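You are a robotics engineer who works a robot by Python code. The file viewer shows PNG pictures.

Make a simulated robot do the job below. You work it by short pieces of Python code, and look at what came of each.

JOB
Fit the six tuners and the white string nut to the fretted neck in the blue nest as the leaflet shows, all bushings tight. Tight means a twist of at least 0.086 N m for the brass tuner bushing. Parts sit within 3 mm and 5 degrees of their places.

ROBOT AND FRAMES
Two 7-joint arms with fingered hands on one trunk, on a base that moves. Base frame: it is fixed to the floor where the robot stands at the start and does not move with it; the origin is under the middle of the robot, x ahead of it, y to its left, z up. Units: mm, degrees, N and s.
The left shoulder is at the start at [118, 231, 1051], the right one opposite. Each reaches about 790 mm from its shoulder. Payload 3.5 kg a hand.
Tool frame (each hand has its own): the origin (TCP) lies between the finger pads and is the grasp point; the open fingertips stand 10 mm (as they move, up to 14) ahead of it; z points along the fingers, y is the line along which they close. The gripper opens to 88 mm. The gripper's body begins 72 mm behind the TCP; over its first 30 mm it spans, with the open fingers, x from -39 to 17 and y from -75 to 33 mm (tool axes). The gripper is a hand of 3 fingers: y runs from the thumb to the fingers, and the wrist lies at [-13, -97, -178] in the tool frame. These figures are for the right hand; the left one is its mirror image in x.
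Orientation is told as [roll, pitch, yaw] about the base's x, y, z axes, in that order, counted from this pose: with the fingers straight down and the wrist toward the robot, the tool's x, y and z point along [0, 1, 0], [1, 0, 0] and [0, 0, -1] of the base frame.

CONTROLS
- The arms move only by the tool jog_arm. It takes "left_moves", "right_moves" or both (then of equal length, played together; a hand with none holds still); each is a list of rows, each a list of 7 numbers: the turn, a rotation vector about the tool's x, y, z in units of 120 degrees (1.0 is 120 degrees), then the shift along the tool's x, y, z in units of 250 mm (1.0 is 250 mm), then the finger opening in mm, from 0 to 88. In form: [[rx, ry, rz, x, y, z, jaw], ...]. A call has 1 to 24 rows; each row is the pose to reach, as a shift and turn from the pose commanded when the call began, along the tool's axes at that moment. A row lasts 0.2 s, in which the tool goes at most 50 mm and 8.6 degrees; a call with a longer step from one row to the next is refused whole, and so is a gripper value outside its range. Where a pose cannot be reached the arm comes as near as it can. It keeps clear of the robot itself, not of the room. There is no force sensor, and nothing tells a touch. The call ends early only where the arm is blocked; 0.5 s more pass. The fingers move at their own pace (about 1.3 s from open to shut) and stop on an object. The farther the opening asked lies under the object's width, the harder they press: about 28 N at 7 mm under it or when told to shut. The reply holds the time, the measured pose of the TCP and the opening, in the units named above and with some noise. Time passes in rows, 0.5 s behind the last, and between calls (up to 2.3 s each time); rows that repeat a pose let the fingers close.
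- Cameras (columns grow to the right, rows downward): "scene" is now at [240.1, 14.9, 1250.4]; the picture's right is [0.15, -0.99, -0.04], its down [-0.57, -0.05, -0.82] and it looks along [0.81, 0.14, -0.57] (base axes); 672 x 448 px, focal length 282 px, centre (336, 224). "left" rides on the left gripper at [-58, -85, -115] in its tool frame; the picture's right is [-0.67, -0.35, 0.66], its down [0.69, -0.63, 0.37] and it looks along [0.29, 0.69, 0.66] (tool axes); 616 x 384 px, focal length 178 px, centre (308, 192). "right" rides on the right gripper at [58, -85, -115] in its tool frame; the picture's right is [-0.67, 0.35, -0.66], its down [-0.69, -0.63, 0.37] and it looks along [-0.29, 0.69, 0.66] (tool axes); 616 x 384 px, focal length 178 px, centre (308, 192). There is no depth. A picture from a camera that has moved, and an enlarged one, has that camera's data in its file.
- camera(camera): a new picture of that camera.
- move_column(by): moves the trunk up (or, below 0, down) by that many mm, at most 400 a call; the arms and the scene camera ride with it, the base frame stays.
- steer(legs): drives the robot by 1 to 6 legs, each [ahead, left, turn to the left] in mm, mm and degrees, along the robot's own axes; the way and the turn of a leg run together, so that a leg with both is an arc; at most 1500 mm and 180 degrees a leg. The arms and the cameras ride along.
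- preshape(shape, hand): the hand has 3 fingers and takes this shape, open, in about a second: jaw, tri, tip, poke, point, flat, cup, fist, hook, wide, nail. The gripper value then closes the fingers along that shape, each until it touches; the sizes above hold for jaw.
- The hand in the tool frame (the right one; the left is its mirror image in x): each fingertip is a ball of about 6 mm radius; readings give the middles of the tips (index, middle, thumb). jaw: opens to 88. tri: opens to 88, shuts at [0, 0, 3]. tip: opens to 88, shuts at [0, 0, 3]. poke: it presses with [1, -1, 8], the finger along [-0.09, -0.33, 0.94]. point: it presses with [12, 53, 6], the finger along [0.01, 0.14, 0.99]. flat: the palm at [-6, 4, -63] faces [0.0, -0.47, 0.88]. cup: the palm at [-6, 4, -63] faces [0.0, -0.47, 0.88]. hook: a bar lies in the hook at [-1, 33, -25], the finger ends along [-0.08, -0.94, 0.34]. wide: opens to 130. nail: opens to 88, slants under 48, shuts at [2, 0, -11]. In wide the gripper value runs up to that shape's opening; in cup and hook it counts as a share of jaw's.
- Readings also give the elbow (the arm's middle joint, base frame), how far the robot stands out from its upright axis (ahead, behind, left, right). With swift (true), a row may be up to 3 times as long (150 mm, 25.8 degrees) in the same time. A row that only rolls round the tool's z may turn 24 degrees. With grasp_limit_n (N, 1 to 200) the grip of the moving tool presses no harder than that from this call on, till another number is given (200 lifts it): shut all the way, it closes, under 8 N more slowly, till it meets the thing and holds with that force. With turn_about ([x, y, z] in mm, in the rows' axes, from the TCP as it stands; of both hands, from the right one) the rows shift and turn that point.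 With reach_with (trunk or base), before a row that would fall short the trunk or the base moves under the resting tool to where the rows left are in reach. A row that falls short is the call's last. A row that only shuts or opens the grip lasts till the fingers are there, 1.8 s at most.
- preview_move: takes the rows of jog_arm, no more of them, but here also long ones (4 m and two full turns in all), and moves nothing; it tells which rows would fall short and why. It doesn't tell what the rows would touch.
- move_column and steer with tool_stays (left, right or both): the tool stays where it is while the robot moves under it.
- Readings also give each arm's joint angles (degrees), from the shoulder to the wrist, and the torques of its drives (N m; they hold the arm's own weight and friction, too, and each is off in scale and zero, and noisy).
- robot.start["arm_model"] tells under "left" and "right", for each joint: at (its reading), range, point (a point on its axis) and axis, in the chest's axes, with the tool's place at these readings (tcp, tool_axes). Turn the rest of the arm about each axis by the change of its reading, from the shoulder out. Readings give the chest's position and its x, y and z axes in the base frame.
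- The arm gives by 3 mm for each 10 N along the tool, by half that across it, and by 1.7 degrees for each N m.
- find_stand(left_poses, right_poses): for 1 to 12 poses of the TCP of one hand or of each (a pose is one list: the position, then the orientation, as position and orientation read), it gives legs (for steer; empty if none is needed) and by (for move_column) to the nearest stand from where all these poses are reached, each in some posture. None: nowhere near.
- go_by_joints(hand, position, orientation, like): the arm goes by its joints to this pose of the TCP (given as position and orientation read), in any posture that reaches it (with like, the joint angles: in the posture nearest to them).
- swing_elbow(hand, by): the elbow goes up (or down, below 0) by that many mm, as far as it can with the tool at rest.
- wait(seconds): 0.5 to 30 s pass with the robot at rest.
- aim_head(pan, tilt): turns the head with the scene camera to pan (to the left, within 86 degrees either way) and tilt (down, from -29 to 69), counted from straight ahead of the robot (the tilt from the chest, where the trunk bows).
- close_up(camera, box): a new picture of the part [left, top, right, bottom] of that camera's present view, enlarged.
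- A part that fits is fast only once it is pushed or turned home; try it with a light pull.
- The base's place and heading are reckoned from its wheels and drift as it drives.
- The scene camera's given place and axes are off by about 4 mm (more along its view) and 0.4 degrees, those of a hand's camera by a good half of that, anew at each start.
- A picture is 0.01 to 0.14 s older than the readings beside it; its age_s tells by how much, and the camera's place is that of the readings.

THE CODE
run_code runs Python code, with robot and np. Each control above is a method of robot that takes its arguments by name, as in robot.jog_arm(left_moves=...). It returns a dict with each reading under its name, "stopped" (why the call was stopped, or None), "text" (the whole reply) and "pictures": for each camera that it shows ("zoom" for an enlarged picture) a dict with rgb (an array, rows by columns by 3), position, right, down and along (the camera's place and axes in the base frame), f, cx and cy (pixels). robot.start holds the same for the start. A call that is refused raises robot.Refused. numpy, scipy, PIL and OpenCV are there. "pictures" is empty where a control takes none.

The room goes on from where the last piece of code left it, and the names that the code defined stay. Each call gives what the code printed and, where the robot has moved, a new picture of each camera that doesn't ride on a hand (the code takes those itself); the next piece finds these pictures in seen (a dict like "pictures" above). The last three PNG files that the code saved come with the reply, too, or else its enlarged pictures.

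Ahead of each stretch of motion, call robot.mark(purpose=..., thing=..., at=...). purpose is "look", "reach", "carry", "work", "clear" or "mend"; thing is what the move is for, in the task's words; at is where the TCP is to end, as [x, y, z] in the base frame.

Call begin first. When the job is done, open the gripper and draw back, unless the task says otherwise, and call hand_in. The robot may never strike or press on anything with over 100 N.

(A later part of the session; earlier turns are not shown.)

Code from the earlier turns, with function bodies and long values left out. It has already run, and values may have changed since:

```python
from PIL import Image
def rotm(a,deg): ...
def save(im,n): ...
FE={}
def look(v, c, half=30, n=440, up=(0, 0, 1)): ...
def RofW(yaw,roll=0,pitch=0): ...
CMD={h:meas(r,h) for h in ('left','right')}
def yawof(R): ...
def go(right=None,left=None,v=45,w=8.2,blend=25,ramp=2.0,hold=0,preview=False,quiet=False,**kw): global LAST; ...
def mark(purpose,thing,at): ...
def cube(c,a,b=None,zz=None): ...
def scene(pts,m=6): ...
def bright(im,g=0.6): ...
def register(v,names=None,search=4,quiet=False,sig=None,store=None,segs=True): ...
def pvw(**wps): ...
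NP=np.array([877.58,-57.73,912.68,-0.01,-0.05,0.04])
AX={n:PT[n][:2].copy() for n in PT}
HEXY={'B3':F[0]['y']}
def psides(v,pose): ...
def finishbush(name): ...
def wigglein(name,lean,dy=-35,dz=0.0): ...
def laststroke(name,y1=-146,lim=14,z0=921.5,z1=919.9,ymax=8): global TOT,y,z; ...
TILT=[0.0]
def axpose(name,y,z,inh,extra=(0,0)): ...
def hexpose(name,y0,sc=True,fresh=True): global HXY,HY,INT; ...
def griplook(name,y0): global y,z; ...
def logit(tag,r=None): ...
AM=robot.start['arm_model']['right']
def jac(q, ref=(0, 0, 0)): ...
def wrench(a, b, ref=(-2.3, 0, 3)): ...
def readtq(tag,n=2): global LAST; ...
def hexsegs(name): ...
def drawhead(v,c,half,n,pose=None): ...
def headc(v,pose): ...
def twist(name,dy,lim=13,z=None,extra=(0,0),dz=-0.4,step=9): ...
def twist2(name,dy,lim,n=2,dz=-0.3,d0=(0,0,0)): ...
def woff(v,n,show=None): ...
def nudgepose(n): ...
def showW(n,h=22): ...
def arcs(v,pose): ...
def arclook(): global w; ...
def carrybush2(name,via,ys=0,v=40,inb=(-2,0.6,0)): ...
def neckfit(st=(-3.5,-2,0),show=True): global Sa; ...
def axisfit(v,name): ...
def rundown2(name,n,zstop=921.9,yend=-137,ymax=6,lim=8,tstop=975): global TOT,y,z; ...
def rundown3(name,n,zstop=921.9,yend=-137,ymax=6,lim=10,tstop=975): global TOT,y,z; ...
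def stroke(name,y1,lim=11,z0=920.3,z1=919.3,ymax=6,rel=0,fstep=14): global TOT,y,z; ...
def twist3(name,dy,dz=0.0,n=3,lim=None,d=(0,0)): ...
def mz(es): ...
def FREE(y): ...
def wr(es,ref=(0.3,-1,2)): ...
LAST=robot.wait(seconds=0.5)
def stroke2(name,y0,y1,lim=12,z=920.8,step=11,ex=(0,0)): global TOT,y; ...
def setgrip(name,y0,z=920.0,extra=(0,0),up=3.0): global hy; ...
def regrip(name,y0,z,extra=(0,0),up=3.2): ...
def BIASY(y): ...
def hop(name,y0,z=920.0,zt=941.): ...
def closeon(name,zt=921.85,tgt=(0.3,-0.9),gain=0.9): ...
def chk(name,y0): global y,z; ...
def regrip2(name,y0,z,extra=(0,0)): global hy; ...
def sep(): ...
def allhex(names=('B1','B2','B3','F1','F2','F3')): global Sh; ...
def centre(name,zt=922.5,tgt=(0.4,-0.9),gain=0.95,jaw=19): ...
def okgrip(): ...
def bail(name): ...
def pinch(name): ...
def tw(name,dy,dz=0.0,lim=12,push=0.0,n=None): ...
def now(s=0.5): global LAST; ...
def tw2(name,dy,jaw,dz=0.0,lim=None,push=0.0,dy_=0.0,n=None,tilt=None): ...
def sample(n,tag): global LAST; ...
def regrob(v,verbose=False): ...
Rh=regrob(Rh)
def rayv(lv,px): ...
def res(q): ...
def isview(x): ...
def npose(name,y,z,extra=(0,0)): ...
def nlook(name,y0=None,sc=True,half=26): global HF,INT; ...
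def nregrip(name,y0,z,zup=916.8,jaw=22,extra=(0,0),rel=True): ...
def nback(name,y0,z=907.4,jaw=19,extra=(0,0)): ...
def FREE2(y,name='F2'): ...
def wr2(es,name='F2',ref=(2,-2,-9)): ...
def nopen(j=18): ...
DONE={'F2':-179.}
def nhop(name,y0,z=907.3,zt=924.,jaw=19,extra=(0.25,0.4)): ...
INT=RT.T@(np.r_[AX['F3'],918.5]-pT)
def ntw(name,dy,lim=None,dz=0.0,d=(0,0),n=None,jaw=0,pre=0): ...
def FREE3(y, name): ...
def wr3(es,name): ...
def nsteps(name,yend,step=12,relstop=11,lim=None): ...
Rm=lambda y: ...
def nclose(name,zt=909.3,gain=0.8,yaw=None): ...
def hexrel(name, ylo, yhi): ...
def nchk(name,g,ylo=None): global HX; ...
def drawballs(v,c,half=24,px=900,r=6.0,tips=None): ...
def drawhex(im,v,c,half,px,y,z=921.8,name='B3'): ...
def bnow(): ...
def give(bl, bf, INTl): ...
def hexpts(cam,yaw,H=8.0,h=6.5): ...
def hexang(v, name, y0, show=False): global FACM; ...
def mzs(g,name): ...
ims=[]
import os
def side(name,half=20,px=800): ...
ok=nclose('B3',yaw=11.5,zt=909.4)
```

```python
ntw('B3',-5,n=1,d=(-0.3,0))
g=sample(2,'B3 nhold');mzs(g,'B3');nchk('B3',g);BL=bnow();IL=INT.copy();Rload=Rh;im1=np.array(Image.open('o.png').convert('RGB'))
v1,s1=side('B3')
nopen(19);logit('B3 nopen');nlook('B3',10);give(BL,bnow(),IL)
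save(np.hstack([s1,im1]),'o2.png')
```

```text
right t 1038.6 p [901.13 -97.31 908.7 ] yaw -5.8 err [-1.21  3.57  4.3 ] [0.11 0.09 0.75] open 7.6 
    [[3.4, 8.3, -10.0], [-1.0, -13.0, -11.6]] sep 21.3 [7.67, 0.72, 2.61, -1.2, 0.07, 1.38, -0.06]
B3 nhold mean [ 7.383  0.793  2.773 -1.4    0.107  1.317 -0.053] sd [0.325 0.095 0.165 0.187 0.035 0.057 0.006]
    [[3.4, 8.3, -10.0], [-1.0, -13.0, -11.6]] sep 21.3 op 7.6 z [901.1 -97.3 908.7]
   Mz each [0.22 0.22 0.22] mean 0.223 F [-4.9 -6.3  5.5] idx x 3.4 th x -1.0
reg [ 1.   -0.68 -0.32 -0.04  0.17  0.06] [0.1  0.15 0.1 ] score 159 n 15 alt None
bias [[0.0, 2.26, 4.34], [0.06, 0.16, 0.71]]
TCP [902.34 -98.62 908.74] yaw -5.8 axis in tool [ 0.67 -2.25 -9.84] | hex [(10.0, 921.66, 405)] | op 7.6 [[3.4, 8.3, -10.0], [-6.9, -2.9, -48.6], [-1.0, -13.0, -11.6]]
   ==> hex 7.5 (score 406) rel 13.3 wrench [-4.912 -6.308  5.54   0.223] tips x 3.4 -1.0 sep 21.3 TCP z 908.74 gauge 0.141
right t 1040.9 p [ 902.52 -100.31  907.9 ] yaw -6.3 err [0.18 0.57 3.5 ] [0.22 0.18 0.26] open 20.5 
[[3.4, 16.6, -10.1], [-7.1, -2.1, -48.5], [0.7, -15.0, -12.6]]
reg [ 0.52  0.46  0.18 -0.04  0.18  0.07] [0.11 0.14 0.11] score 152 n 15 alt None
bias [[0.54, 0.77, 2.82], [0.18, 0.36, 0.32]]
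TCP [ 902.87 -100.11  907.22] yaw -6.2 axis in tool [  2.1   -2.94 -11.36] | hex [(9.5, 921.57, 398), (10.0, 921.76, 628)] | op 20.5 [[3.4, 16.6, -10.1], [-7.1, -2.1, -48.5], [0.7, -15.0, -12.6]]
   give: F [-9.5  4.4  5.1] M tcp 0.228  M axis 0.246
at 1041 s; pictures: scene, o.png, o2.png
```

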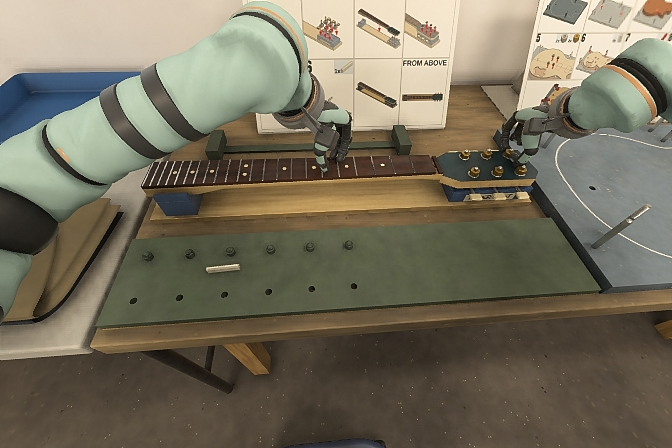

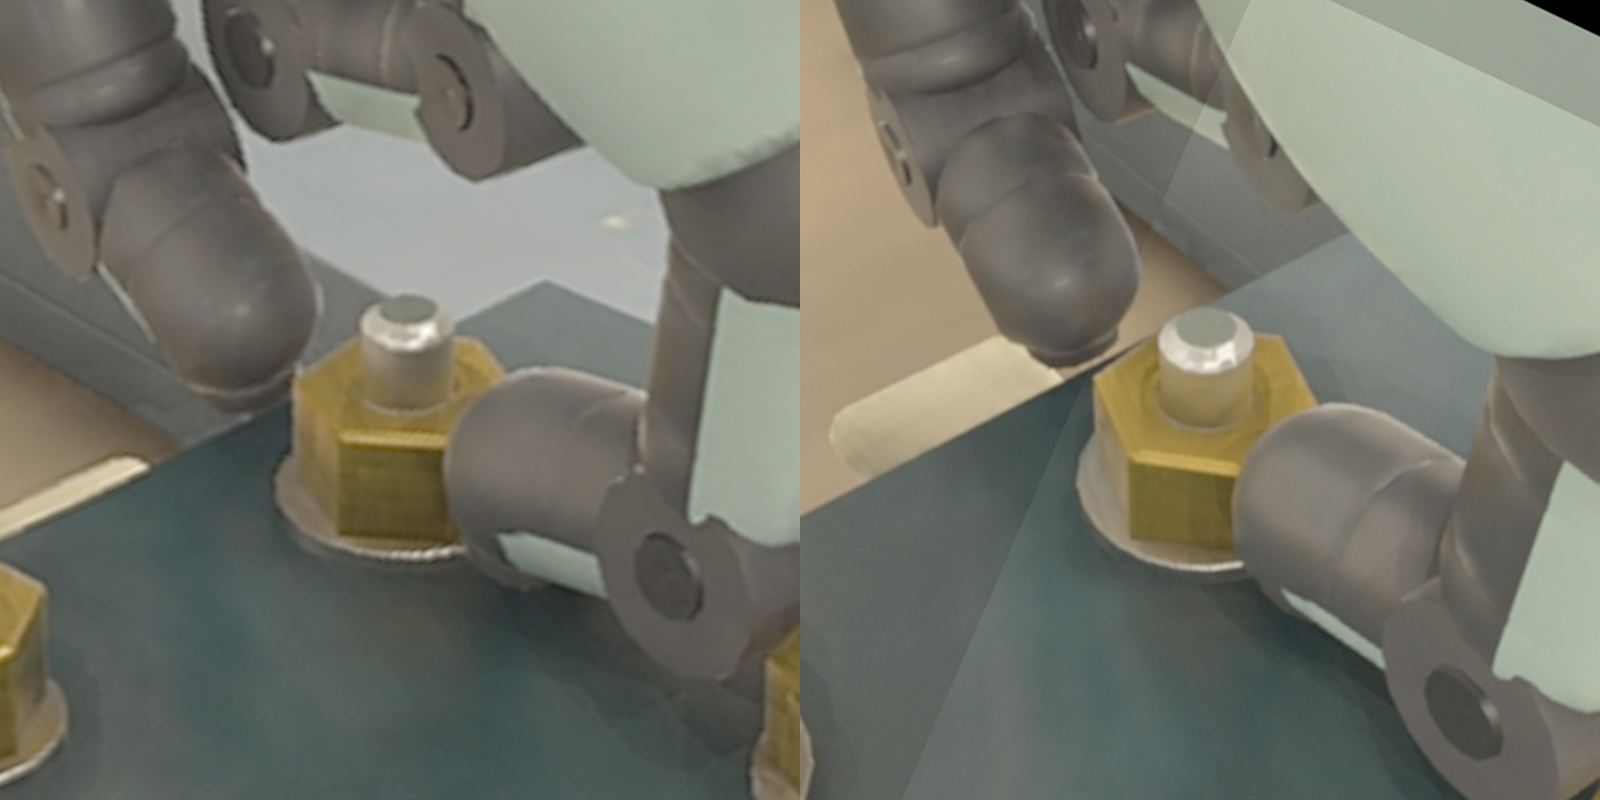

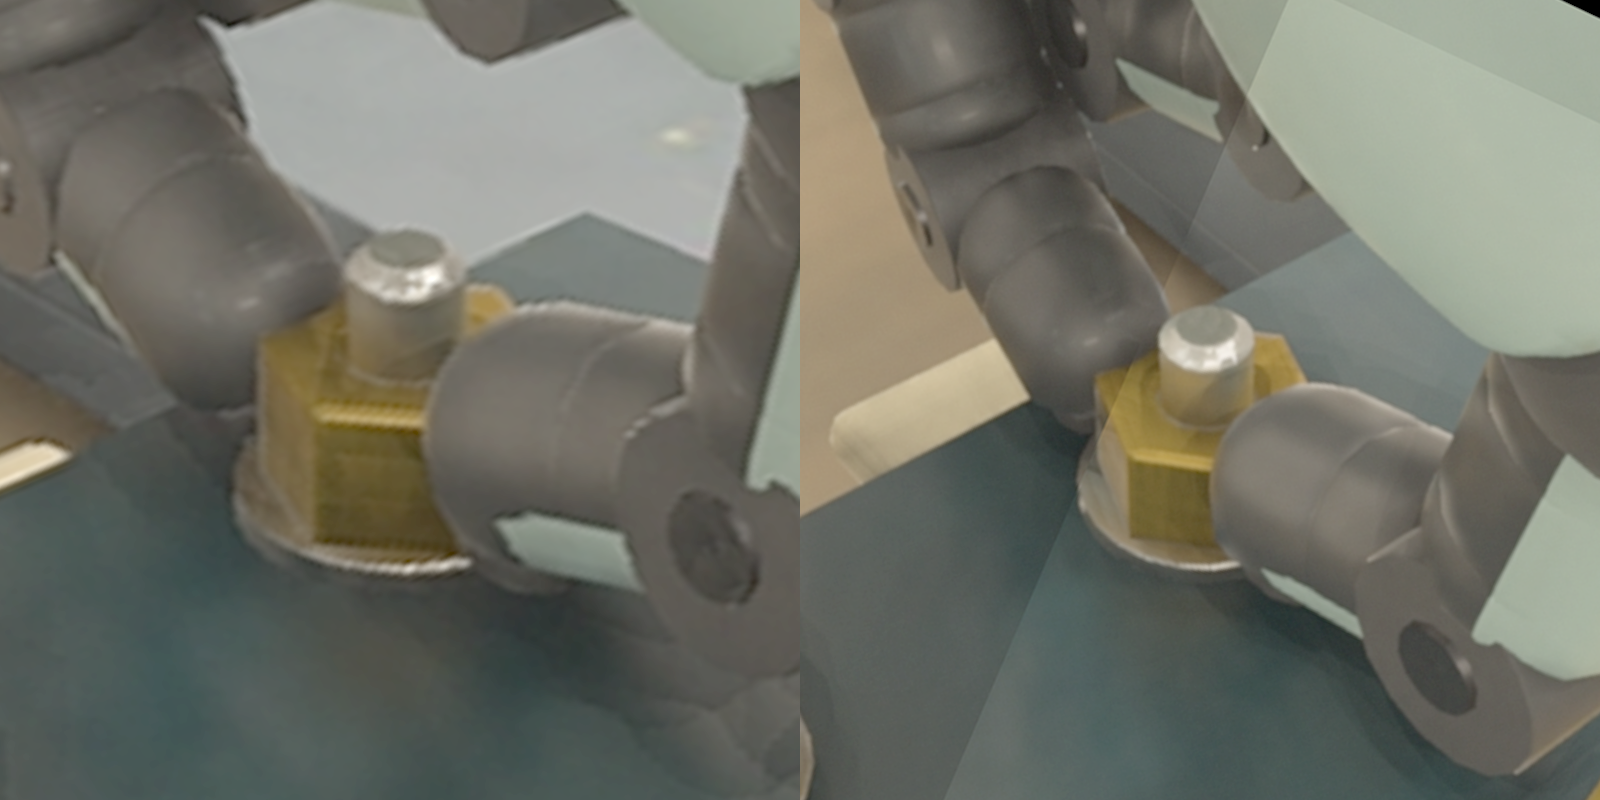

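```python
HEXY['B3']=-110.3;DONE['B3']=-110.3;hexsegs('B3')
def nhop(name,y0,z=907.3,zt=924.,jaw=19,extra=(0.25,0.4),j0=None):
    p0,R0=CMD['right'];ya=yawof(R0);pe,Re=npose(name,y0,z,extra);j0=j0 or jaw
    mark('reach','brass tuner bushing',pe)
    R=lambda t:RofW(ya+(y0-ya)*t)@rotm([1,0,0],TILT[0])
    go(right=[(np.r_[p0[:2],zt+3],R(0.0),j0),(np.r_[pe[:2],zt+3],R(1.0),jaw),(pe,Re,jaw)],v=24,blend=6,ramp=0.7)
    logit(name+' nfree');print(LAST['right_joint torques'],LAST['right_joint angles']);nlook(name);print([f['xy'].round(2) for f in HF])
for y in (12,16):
    pe,Re=npose('F3',y,907.3);print(y,pvw(right=[(np.r_[CMD['right'][0][:2],927],CMD['right'][1],19),(pe,Re,19)]))
print(AM['range'])
```

```text
12 (5, 'every row is in reach')
16 (5, 'every row is in reach')
[[-66.0, 170.0], [-23.0, 147.0], [-147.0, 147.0], [2.0, 144.0], [-164.0, 164.0], [-164.0, 164.0], [-172.0, 172.0]]
at 1041 s; pictures: scene
```

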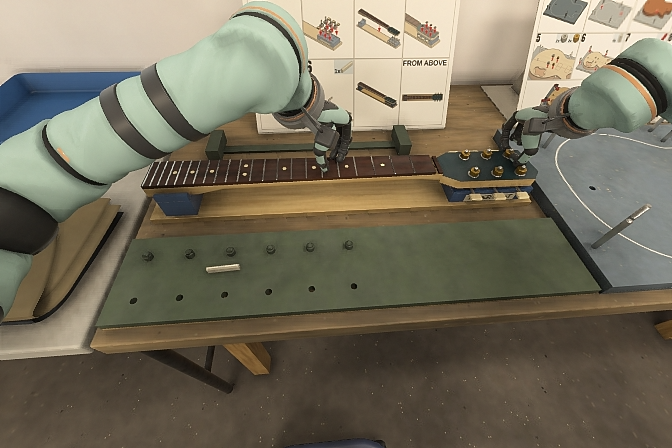

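```python
print(LAST['right_joint angles'])
nhop('F3',15.5,z=907.3,j0=16,extra=(0.3,0.1))
```

```text
[122.7, 90.7, -110.4, 106.2, -120.8, 56.7, -138.3]
right t 1042.7 p [857.7 -98.1 908.3] yaw 15.9 err [-1.54  1.53  1.  ] [0.23 0.27 0.46] open 18.7 
[9.76, -1.11, 6.54, -2.15, -0.08, -0.32, 0.02] [123.4, 100.3, -111.2, 111.2, -101.5, 46.6, -169.7]
reg [ 1.07  0.4   0.91 -0.07  0.09  0.07] [0.1  0.2  0.24] score 117 n 11 alt (98, array([ 1.8,  0.7, -0.1]))
bias [[-0.36, 1.21, 1.64], [0.16, 0.37, 0.53]]
TCP [858.88 -98.42 908.94] yaw 16.0 axis in tool [ 1.59 -2.48 -9.63] | hex [(-163.0, 921.97, 588), (-163.0, 921.8, 546)] | op 18.7 [[2.0, 16.3, -10.6], [-6.2, -3.1, -40.8], [1.8, -16.3, -12.1]]
[array([855.5 , -98.04]), array([855.89, -97.79])]
at 1043 s; pictures: scene, o.png
```

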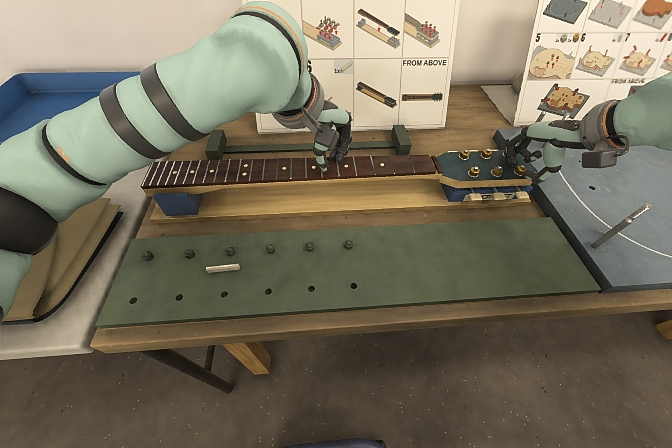

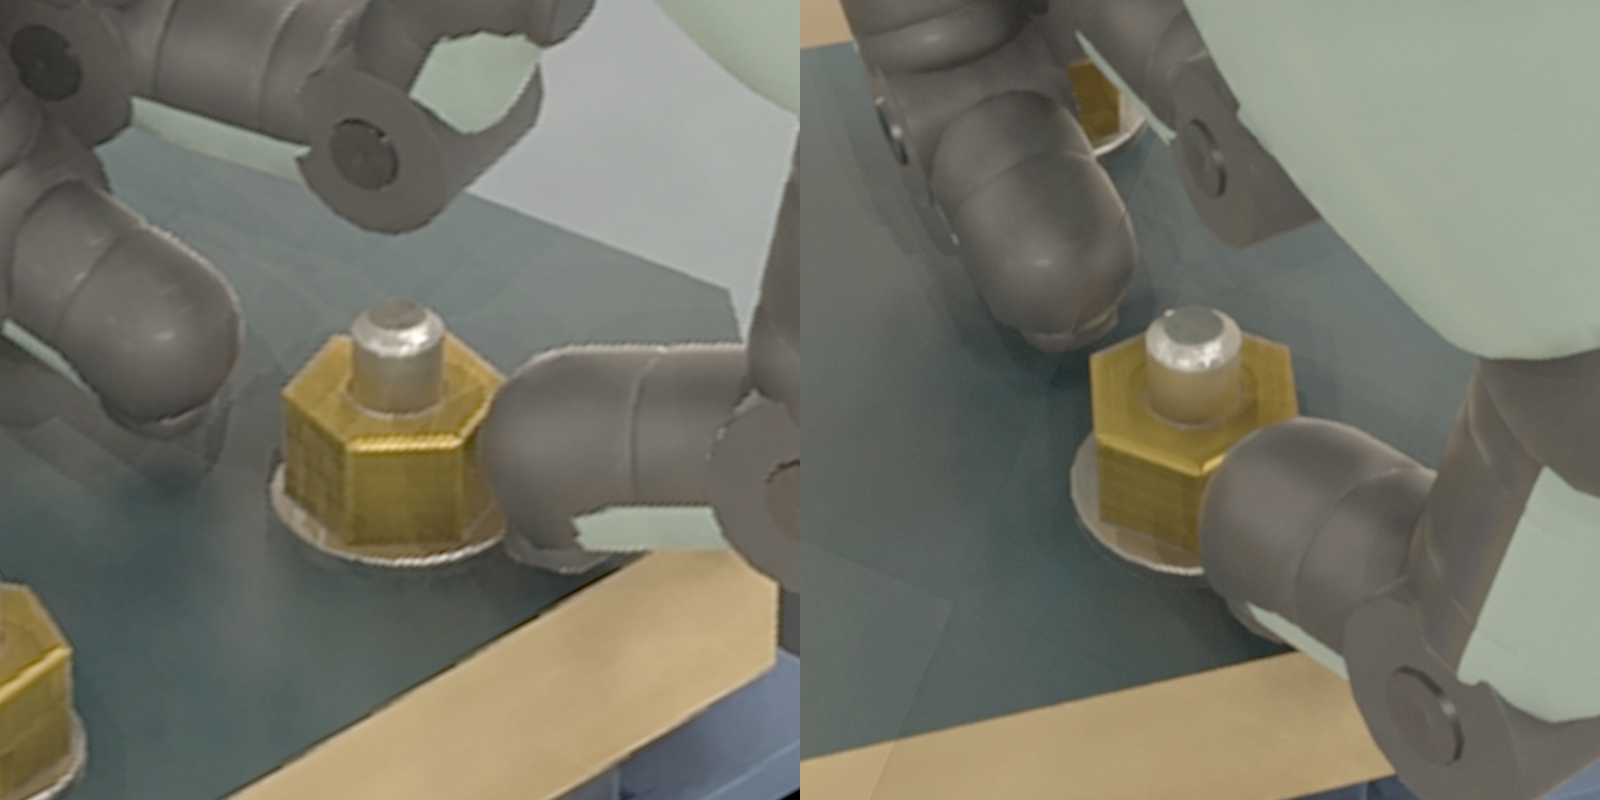

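```python
def firm(name,yaw=None,dy=-12,lim=16,zp=904.4,zt=909.4,dp=(0,-0.2)):
    global BL,IL,Rload
    if not nclose(name,yaw=yaw,zt=zt): return None
    ntw(name,-1,dz=zp-CMD['right'][0][2],n=2,d=dp)
    ntw(name,dy,lim=lim,pre=2,n=max(2,int(np.ceil(abs(dy)/7.))))
    return chk(name,1)
def chk(name,n=1):
    global BL,IL,Rload
    g=sample(n,name+' nhold');m=mzs(g,name);r=nchk(name,g);BL=bnow();IL=INT.copy();Rload=Rh;im1=np.array(Image.open('o.png').convert('RGB'))
    v1,s1=side(name);save(np.hstack([s1,im1]),'o.png');return m,r
firm('F3')
```

```text
right t 1044.1 p [856.84 -99.49 910.7 ] yaw 15.8 err [-2.12  0.89  3.05] [0.11 0.34 0.36] open 9.5 
   closed [[3.2, 9.3, -11.3], [-6.9, -3.1, -44.0], [1.7, -12.0, -13.0]] sep 21.3 OK
right t 1044.9 p [857.49 -99.16 907.9 ] yaw 14.6 err [-1.25  1.32  3.5 ] [ 0.22 -0.05  0.06] open 9.9 
    [[3.2, 9.3, -11.3], [1.4, -13.0, -12.0]] sep 22.3 [7.55, -1.31, 3.98, 0.36, 0.19, 0.51, 0.03]
right t 1046.1 p [ 857.37 -100.61  908.3 ] yaw 3.0 err [-0.98  0.39  3.9 ] [ 0.   -0.1   0.45] open 8.0 
    [[6.1, 9.5, -9.6], [1.0, -12.2, -11.9]] sep 21.7 [6.39, -1.98, 3.76, 0.81, 0.46, 0.59, 0.07]
F3 nhold mean [ 6.305 -1.715  3.7    0.655  0.505  0.555  0.05 ] sd [0.12  0.375 0.085 0.219 0.064 0.049 0.028]
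    [[6.1, 9.5, -9.6], [1.0, -12.2, -11.9]] sep 21.7 op 8.0 z [ 857.4 -100.6  908.3]
   Mz each [0.13 0.08] mean 0.103 F [ 2.3 -3.9  7.5] idx x 6.1 th x 1.0
reg [0.91 0.45 0.84 0.03 0.15 0.01] [0.08 0.19 0.17] score 135 n 15 alt None
bias [[-0.45, 0.69, 5.11], [0.03, 0.05, 0.46]]
TCP [ 857.9  -100.31  909.51] yaw 3.0 axis in tool [ 2.72 -1.65 -9.05] | hex [(17.0, 921.55, 417)] | op 8.0 [[6.1, 9.5, -9.6], [-6.7, -3.0, -48.6], [1.0, -12.2, -11.9]]
   ==> hex 17.0 (score 417) rel 14.0 wrench [ 2.258 -3.873  7.47   0.102] tips x 6.1 1.0 sep 21.7 TCP z 909.51 gauge 0.017
at 1047 s; pictures: scene, o.png
```

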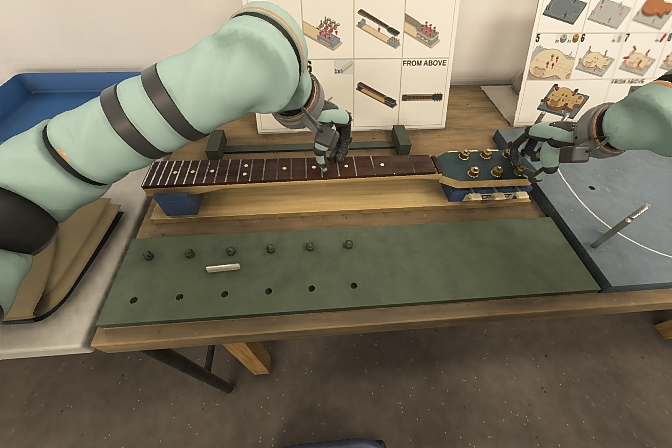

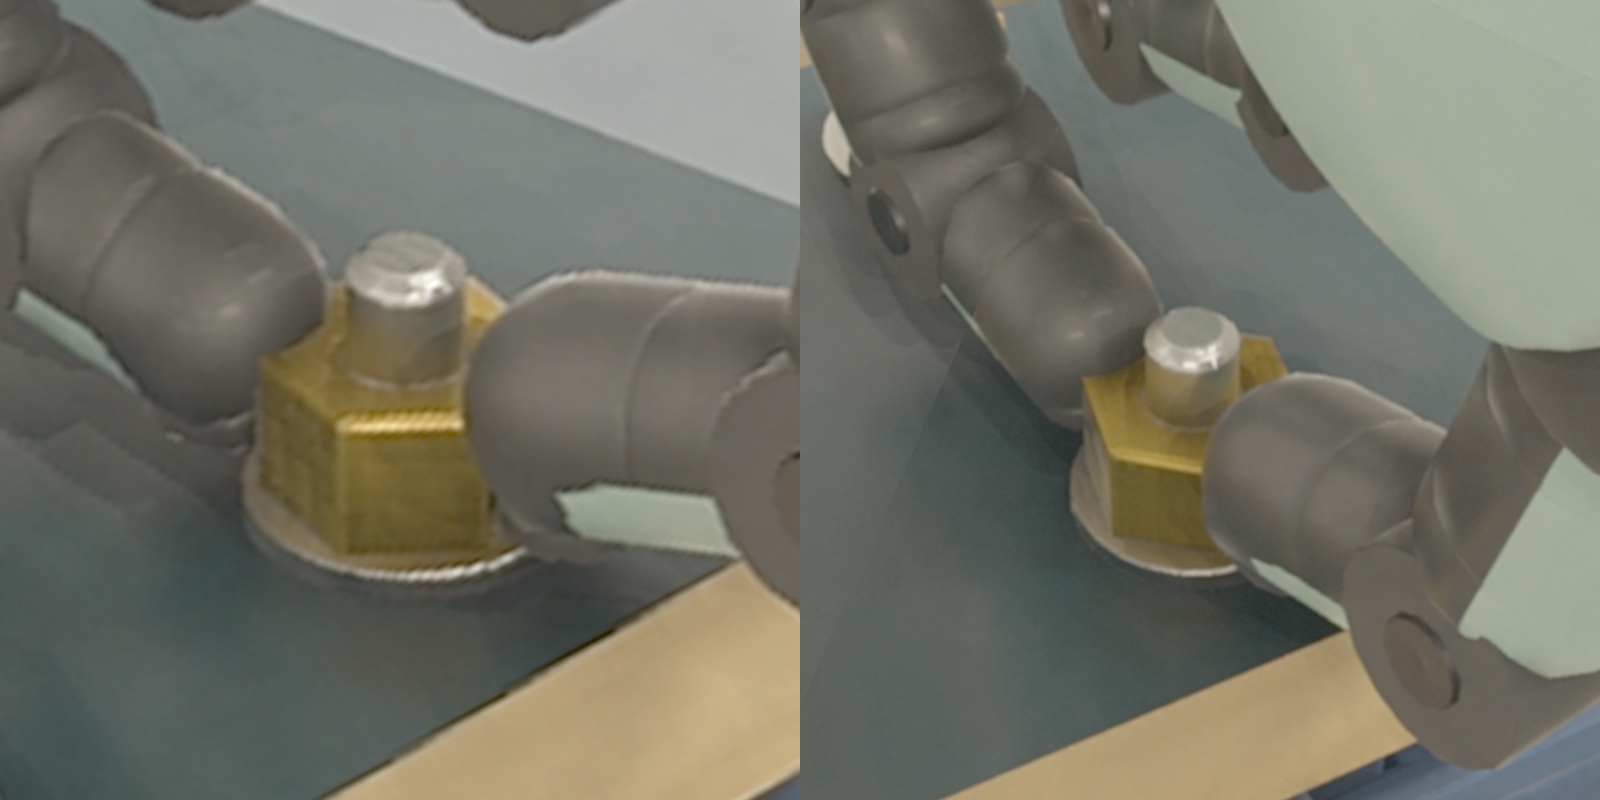

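```python
ntw('F3',-5,n=1)
chk('F3',2)
```

```text
right t 1047.0 p [ 857.13 -100.45  908.4 ] yaw -1.8 err [-1.07  0.71  4.  ] [ 0.19 -0.21  0.76] open 7.9 
    [[6.1, 9.5, -9.6], [-1.0, -11.8, -10.9]] sep 21.3 [6.83, -1.48, 3.87, 0.52, 0.48, 0.48, 0.12]
F3 nhold mean [ 6.51  -1.323  3.95   0.413  0.53   0.46   0.083] sd [0.295 0.16  0.13  0.101 0.044 0.026 0.035]
    [[6.1, 9.5, -9.6], [0.9, -12.0, -11.4]] sep 21.5 op 7.9 z [ 857.2 -100.5  908.4]
   Mz each [0.19 0.12 0.14] mean 0.148 F [ 1.8 -3.7  6.8] idx x 6.1 th x -0.4
reg [ 0.52  0.33  0.85 -0.03  0.11 -0.02] [0.08 0.18 0.16] score 141 n 15 alt None
bias [[-0.42, 0.78, 5.08], [0.16, -0.1, 0.83]]
TCP [ 857.79 -100.38  909.48] yaw -1.7 axis in tool [ 2.65 -1.74 -9.08] | hex [(14.000000000000002, 921.47, 407)] | op 7.9 [[6.1, 9.5, -9.6], [-6.7, -3.0, -48.6], [0.9, -12.0, -11.4]]
   ==> hex 14.0 (score 402) rel 15.7 wrench [ 1.792 -3.711  6.778  0.148] tips x 6.1 0.9 sep 21.5 TCP z 909.48 gauge 0.023
at 1048 s; pictures: scene, o.png
```

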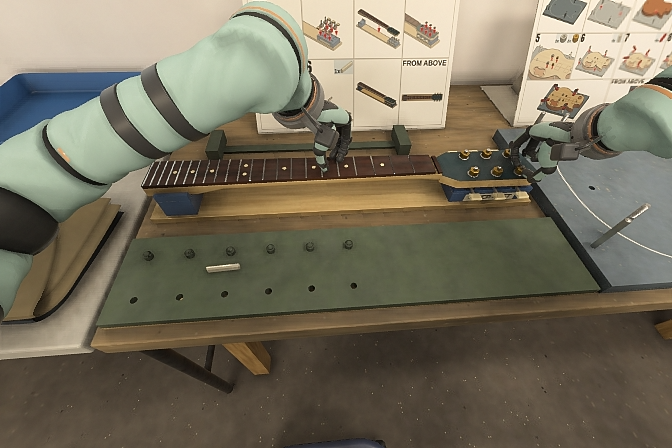

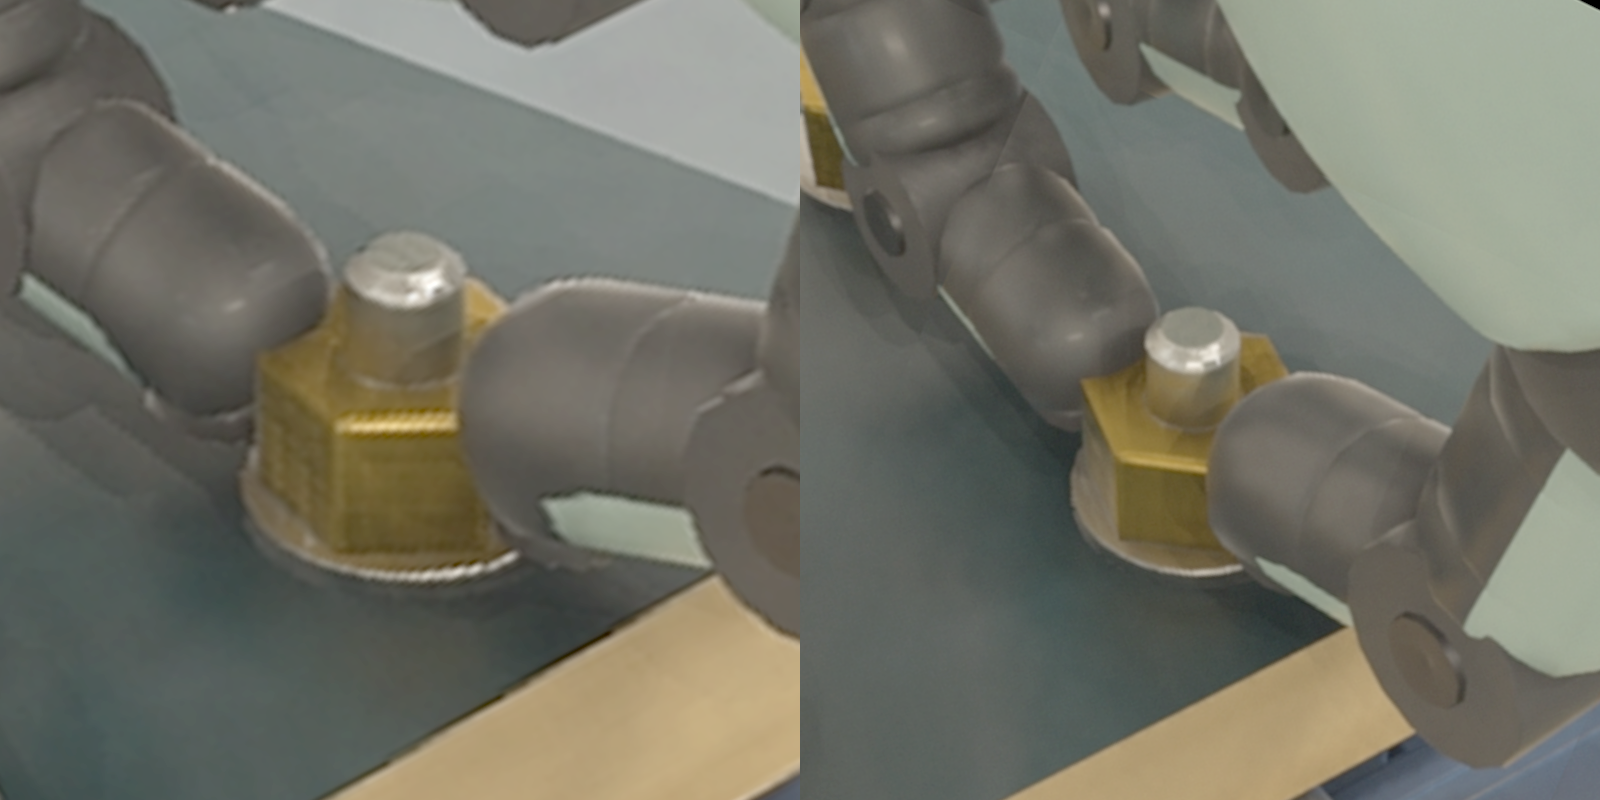

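```python
ntw('F3',-4,n=1,d=(-0.3,0))
chk('F3',1);os.replace('o.png','o2.png')
nopen(19);logit('F3 nopen');nlook('F3',14);give(BL,bnow(),IL)
```

```text
right t 1048.6 p [ 856.76 -100.11  909.6 ] yaw -6.0 err [-1.28  1.44  5.2 ] [-0.02 -0.2   0.45] open 7.9 
    [[6.1, 9.5, -9.6], [0.9, -12.0, -11.4]] sep 21.5 [6.08, -1.43, 2.96, 0.43, 0.63, 0.84, 0.05]
F3 nhold mean [ 5.775 -1.18   2.91   0.46   0.62   0.87   0.045] sd [0.431 0.354 0.071 0.042 0.014 0.042 0.007]
    [[6.1, 9.5, -9.6], [0.9, -12.0, -11.4]] sep 21.5 op 7.9 z [ 856.8 -100.2  909.6]
   Mz each [0.2 0.2] mean 0.200 F [-0.1 -5.3  8. ] idx x 6.1 th x 0.9
reg [ 0.95  0.04  0.1  -0.07  0.12  0.05] [0.07 0.18 0.16] score 146 n 15 alt None
bias [[-0.62, 0.75, 5.07], [-0.09, -0.08, 0.5]]
TCP [ 857.43 -100.8   909.47] yaw -6.0 axis in tool [ 2.9  -1.61 -9.1 ] | hex [(10.000000000000004, 921.59, 397)] | op 7.9 [[6.1, 9.5, -9.6], [-6.7, -3.0, -48.6], [0.9, -12.0, -11.4]]
   ==> hex 10.0 (score 397) rel 16.0 wrench [-0.1   -5.291  7.986  0.199] tips x 6.1 0.9 sep 21.5 TCP z 909.47 gauge 0.036
right t 1050.5 p [ 855.14 -102.26  905.5 ] yaw -6.4 err [-2.91 -0.7   1.1 ] [-0.09  0.11  0.15] open 19.4 
[[1.3, 14.3, -10.4], [-7.3, -3.1, -41.0], [1.2, -16.2, -10.7]]
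reg [ 1.11  0.52  0.33 -0.02  0.13  0.06] [0.07 0.18 0.16] score 145 n 14 alt (80, array([ 0.8,  0.5, -0.2]))
bias [[-1.34, 0.48, 1.96], [-0.11, 0.24, 0.21]]
TCP [ 856.71 -101.08  906.36] yaw -6.3 axis in tool [  3.23  -0.9  -12.18] | hex [(10.0, 921.8, 543), (11.0, 921.7, 771)] | op 19.4 [[1.3, 14.3, -10.4], [-7.3, -3.1, -41.0], [1.2, -16.2, -10.7]]
   give: F [-2.4 -5.3 10.2] M tcp 0.170  M axis 0.189
at 1055 s; pictures: scene, o2.png, o.png
```

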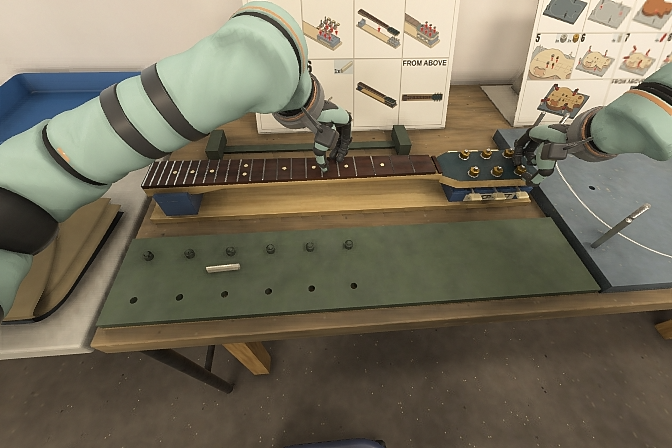

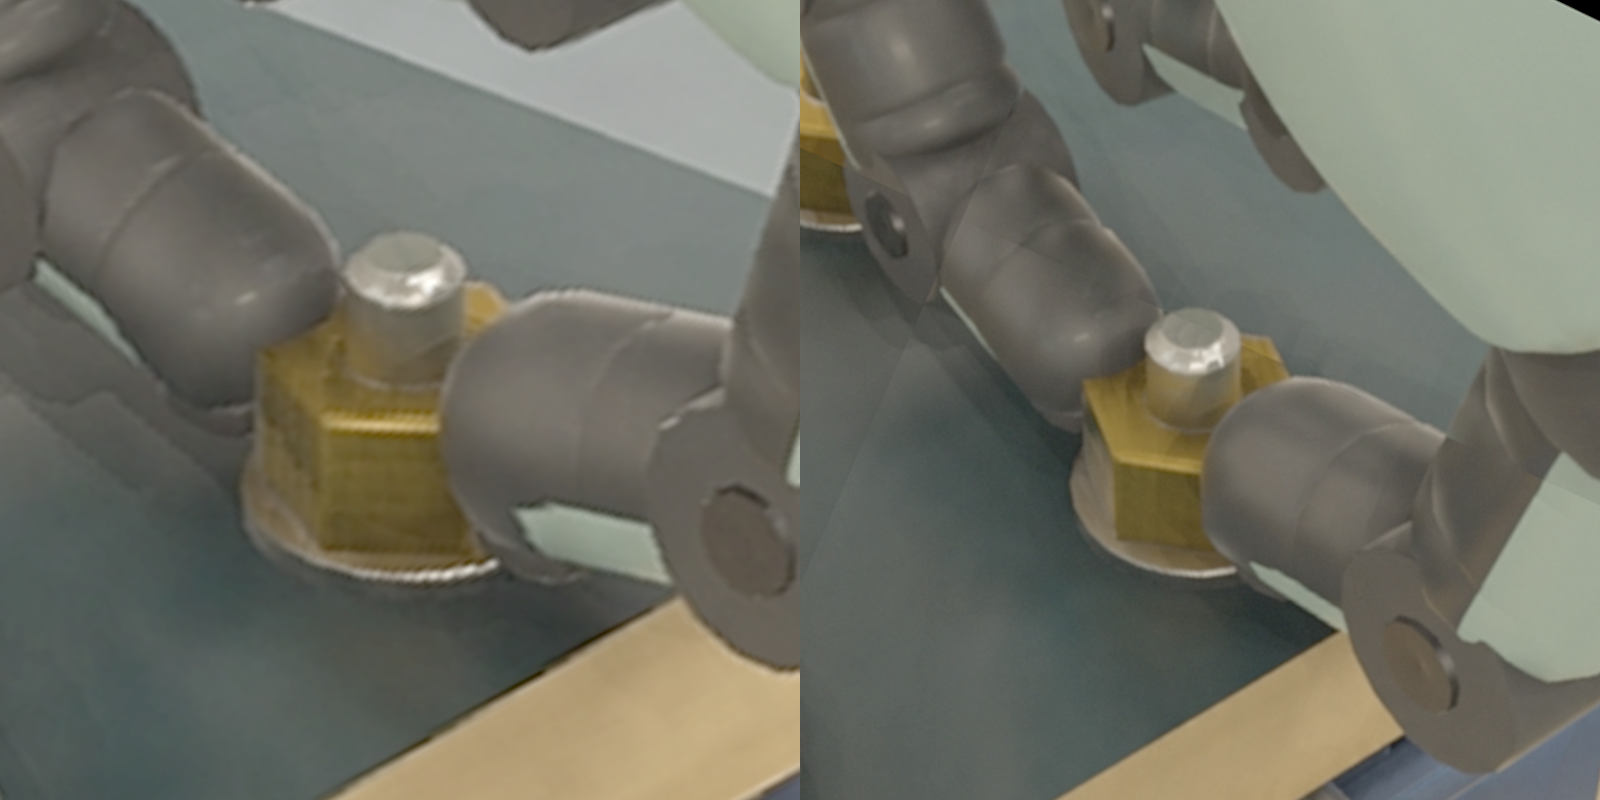

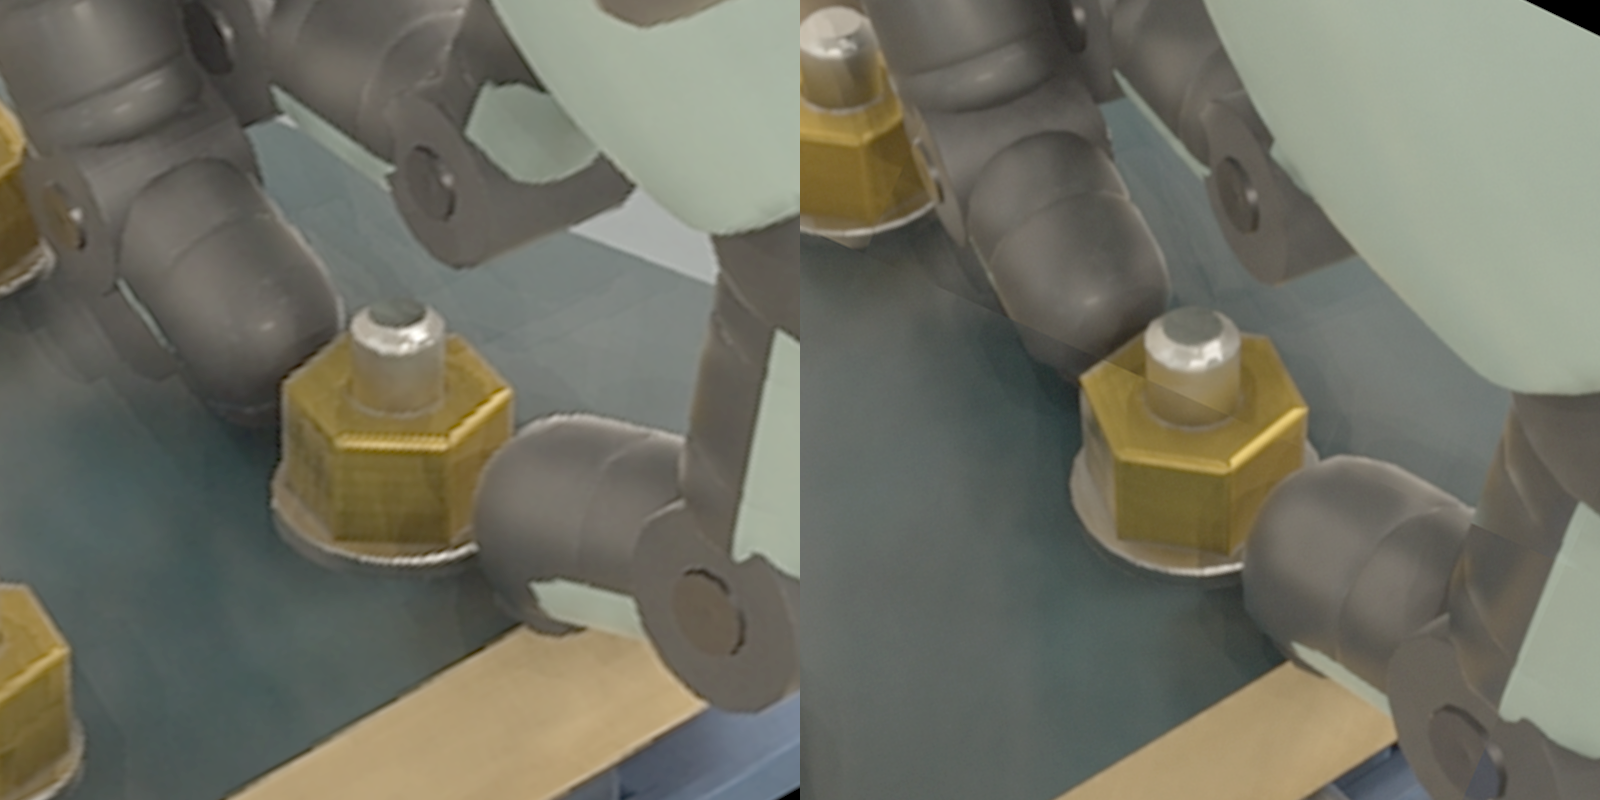

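```python
HEXY['F3']=-169.5;DONE['F3']=-169.5;hexsegs('F3')
nhop('B2',-24.5,z=907.3,j0=16,extra=(0.4,0.1))
```

```text
right t 1057.1 p [899.42 -61.29 909.4 ] yaw -24.2 err [-2.56 -0.54  2.1 ] [-0.01  0.22  0.35] open 19.3 
[13.18, 0.27, 6.78, -1.59, -0.35, -0.25, -0.01] [126.1, 81.9, -111.4, 109.6, -133.6, 75.3, -115.5]
reg [-0.11 -0.3  -0.14 -0.12  0.05  0.09] [0.14 0.12 0.12] score 115 n 14 alt (101, array([ 0.4, -0.6, -0.9]))
bias [[-2.64, -0.31, 2.11], [-0.13, 0.28, 0.43]]
TCP [899.34 -61.06 909.41] yaw -24.1 axis in tool [ 3.17 -0.64 -9.13] | hex [(-83.5, 921.9, 318), (-85.5, 921.96, 741)] | op 19.3 [[1.7, 14.9, -10.6], [-6.9, -2.3, -40.2], [2.1, -16.5, -12.0]]
[array([900.35, -57.9 ]), array([899.89, -57.85])]
at 1057 s; pictures: scene, o.png
```

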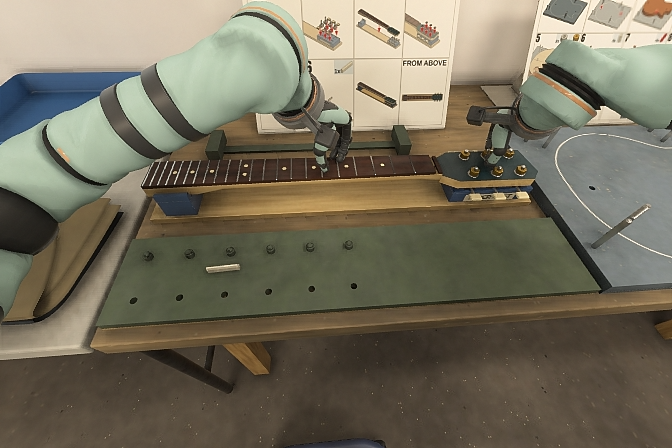

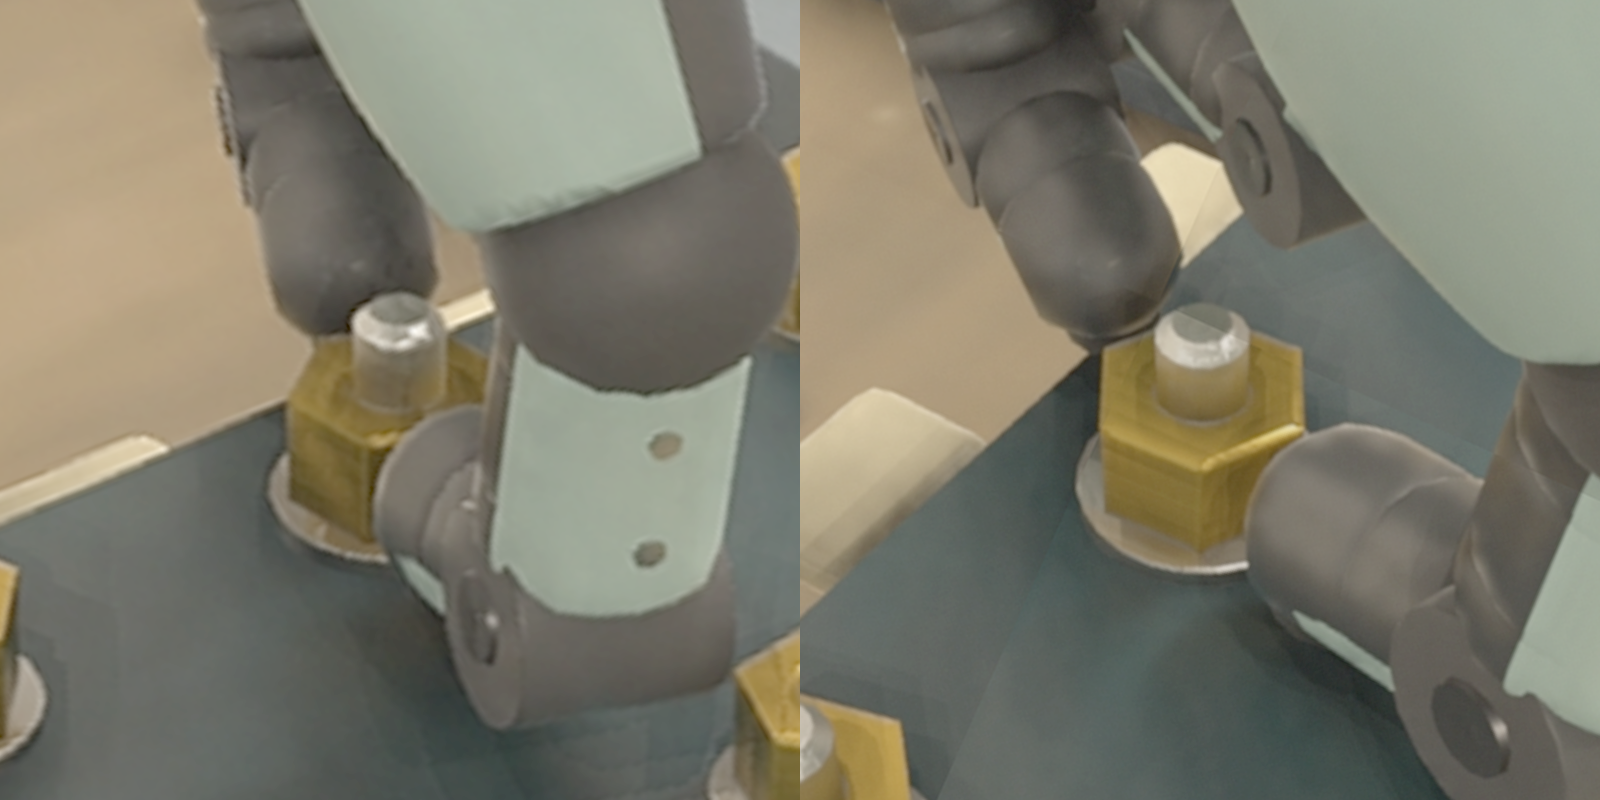

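```python
firm('B2',dy=-17,lim=13,zp=904.7,zt=909.5,dp=(-0.2,-0.2))
```

```text
right t 1058.6 p [901.01 -61.09 909.8 ] yaw -24.2 err [-2.14 -0.48  2.39] [-0.01  0.22  0.35] open 8.9 
   closed [[3.0, 9.7, -10.9], [-6.9, -2.7, -46.3], [2.0, -13.5, -11.7]] sep 23.2 OK
right t 1059.3 p [900.85 -60.81 909.5 ] yaw -25.4 err [-1.99 -0.11  4.8 ] [0.13 0.05 0.15] open 8.8 
    [[3.0, 9.7, -10.9], [2.0, -13.5, -11.7]] sep 23.2 [10.11, -0.86, 5.15, -1.21, 0.17, -0.09, -0.04]
right t 1060.6 p [899.06 -61.05 908.7 ] yaw -42.0 err [-3.07 -0.41  4.  ] [ 0.22 -0.2   0.46] open 8.1 
    [[5.9, 8.0, -9.9], [0.4, -12.0, -11.9]] sep 20.0 [10.44, -1.54, 5.2, 0.07, 0.43, -0.49, 0.05]
B2 nhold mean [10.51  -0.795  4.5   -0.12   0.56  -0.09  -0.015] sd [0.099 1.054 0.99  0.269 0.184 0.566 0.092]
    [[3.7, 9.5, -9.8], [0.4, -12.0, -11.9]] sep 21.5 op 8.1 z [901.3 -59.2 909.4]
   Mz each [0.02 0.03] mean 0.027 F [ 1.3 -1.6  8.1] idx x 4.8 th x 0.4
reg [-0.76 -1.18 -0.68 -0.07  0.08  0.12] [0.14 0.12 0.11] score 121 n 15 alt None
bias [[-1.38, 0.24, 3.65], [-0.06, -0.06, 0.67]]
TCP [900.75 -60.41 908.35] yaw -41.8 axis in tool [  1.35  -2.1  -10.23] | hex [(-40.0, 921.73, 355)] | op 8.1 [[3.7, 9.5, -9.8], [-7.1, -1.6, -49.0], [0.4, -12.0, -11.9]]
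   ==> hex -39.5 (score 349) rel 2.3 wrench [ 1.265 -1.568  8.12   0.027] tips x 3.7 0.4 sep 21.5 TCP z 908.35 gauge 0.046
at 1061 s; pictures: scene, o.png
```

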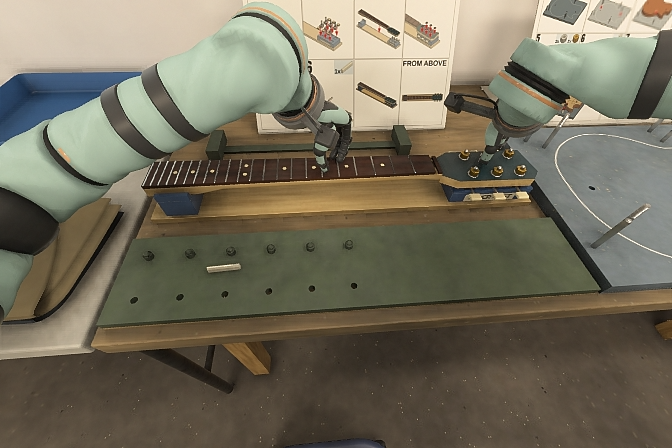

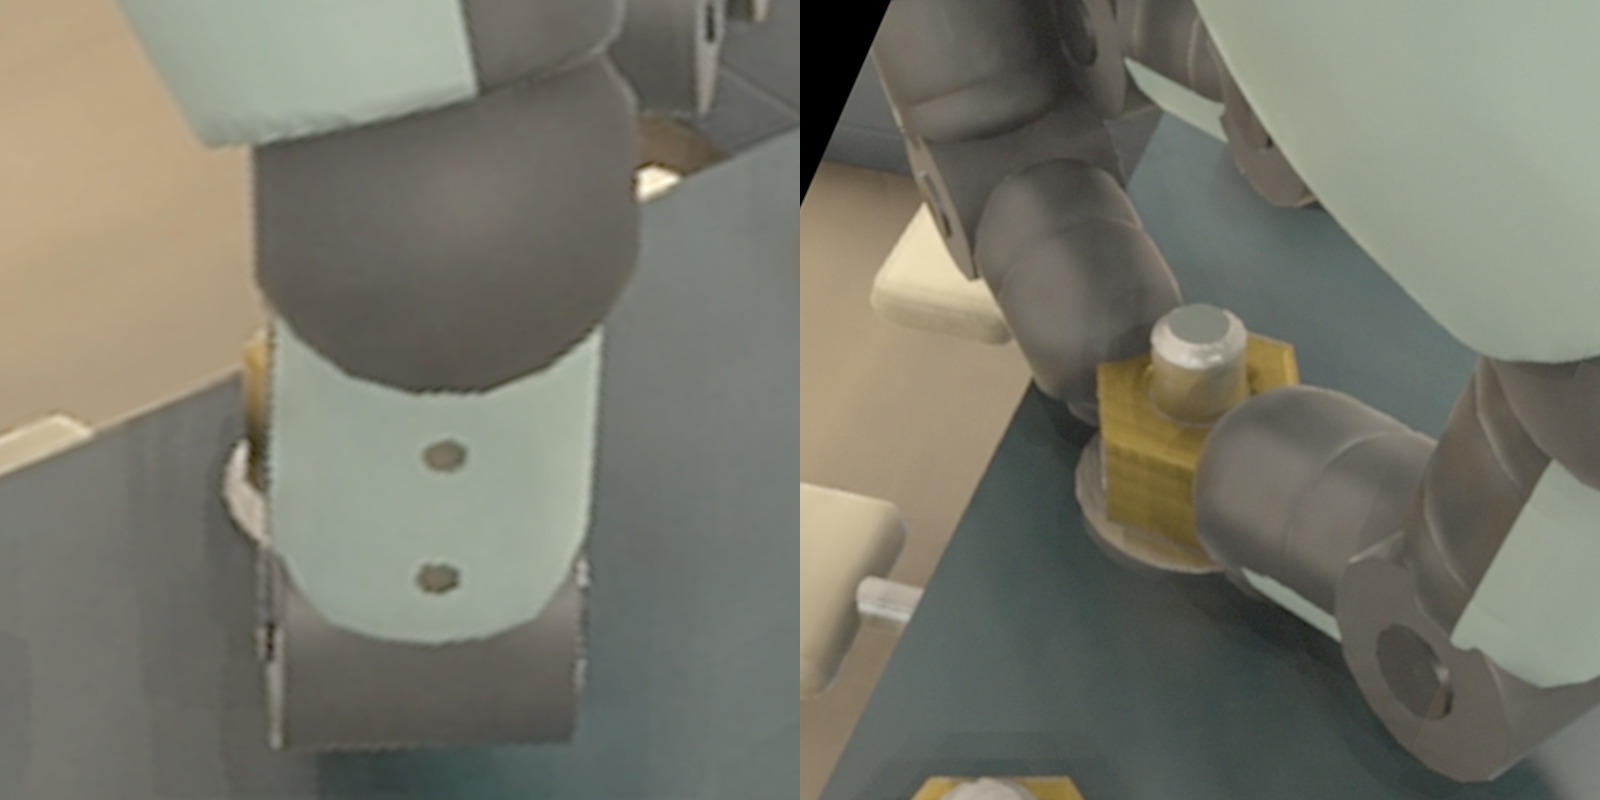

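```python
ntw('B2',-20,n=3,d=(-0.3,0))
chk('B2',1)
```

```text
right t 1062.1 p [898.11 -60.32 909.2 ] yaw -62.4 err [-3.    0.06  4.5 ] [ 0.23 -0.22  0.16] open 5.4 
    [[7.1, 7.2, -10.2], [-0.2, -10.6, -11.5]] sep 17.8 [12.5, -0.05, 5.19, -1.67, 0.35, -0.01, 0.01]
B2 nhold mean [12.245 -0.025  5.01  -1.665  0.18   0.065 -0.015] sd [0.361 0.035 0.255 0.007 0.24  0.106 0.035]
    [[9.8, 5.8, -9.7], [0.6, -11.4, -12.0]] sep 17.2 op 5.5 z [898.5 -59.4 908. ]
   Mz each [ 0.06 -0.  ] mean 0.027 F [-0.2  0.1  5.6] idx x 8.4 th x 0.2
reg [-1.15 -0.82 -0.25  0.03 -0.03  0.09] [0.15 0.14 0.12] score 117 n 13 alt (76, array([-0.5,  0. ,  0.7]))
bias [[-2.18, 0.27, 2.89], [0.35, -0.2, 0.15]]
TCP [898.93 -60.11 907.59] yaw -62.4 axis in tool [  1.93  -1.35 -10.94] | hex [(-42.00000000000001, 921.77, 273)] | op 5.5 [[9.8, 5.8, -9.7], [-7.1, -1.6, -49.0], [0.6, -11.4, -12.0]]
   ==> hex -42.0 (score 273) rel 20.4 wrench [-0.209  0.07   5.648  0.027] tips x 9.8 0.6 sep 17.2 TCP z 907.59 gauge 0.048
at 1063 s; pictures: scene, o.png
```

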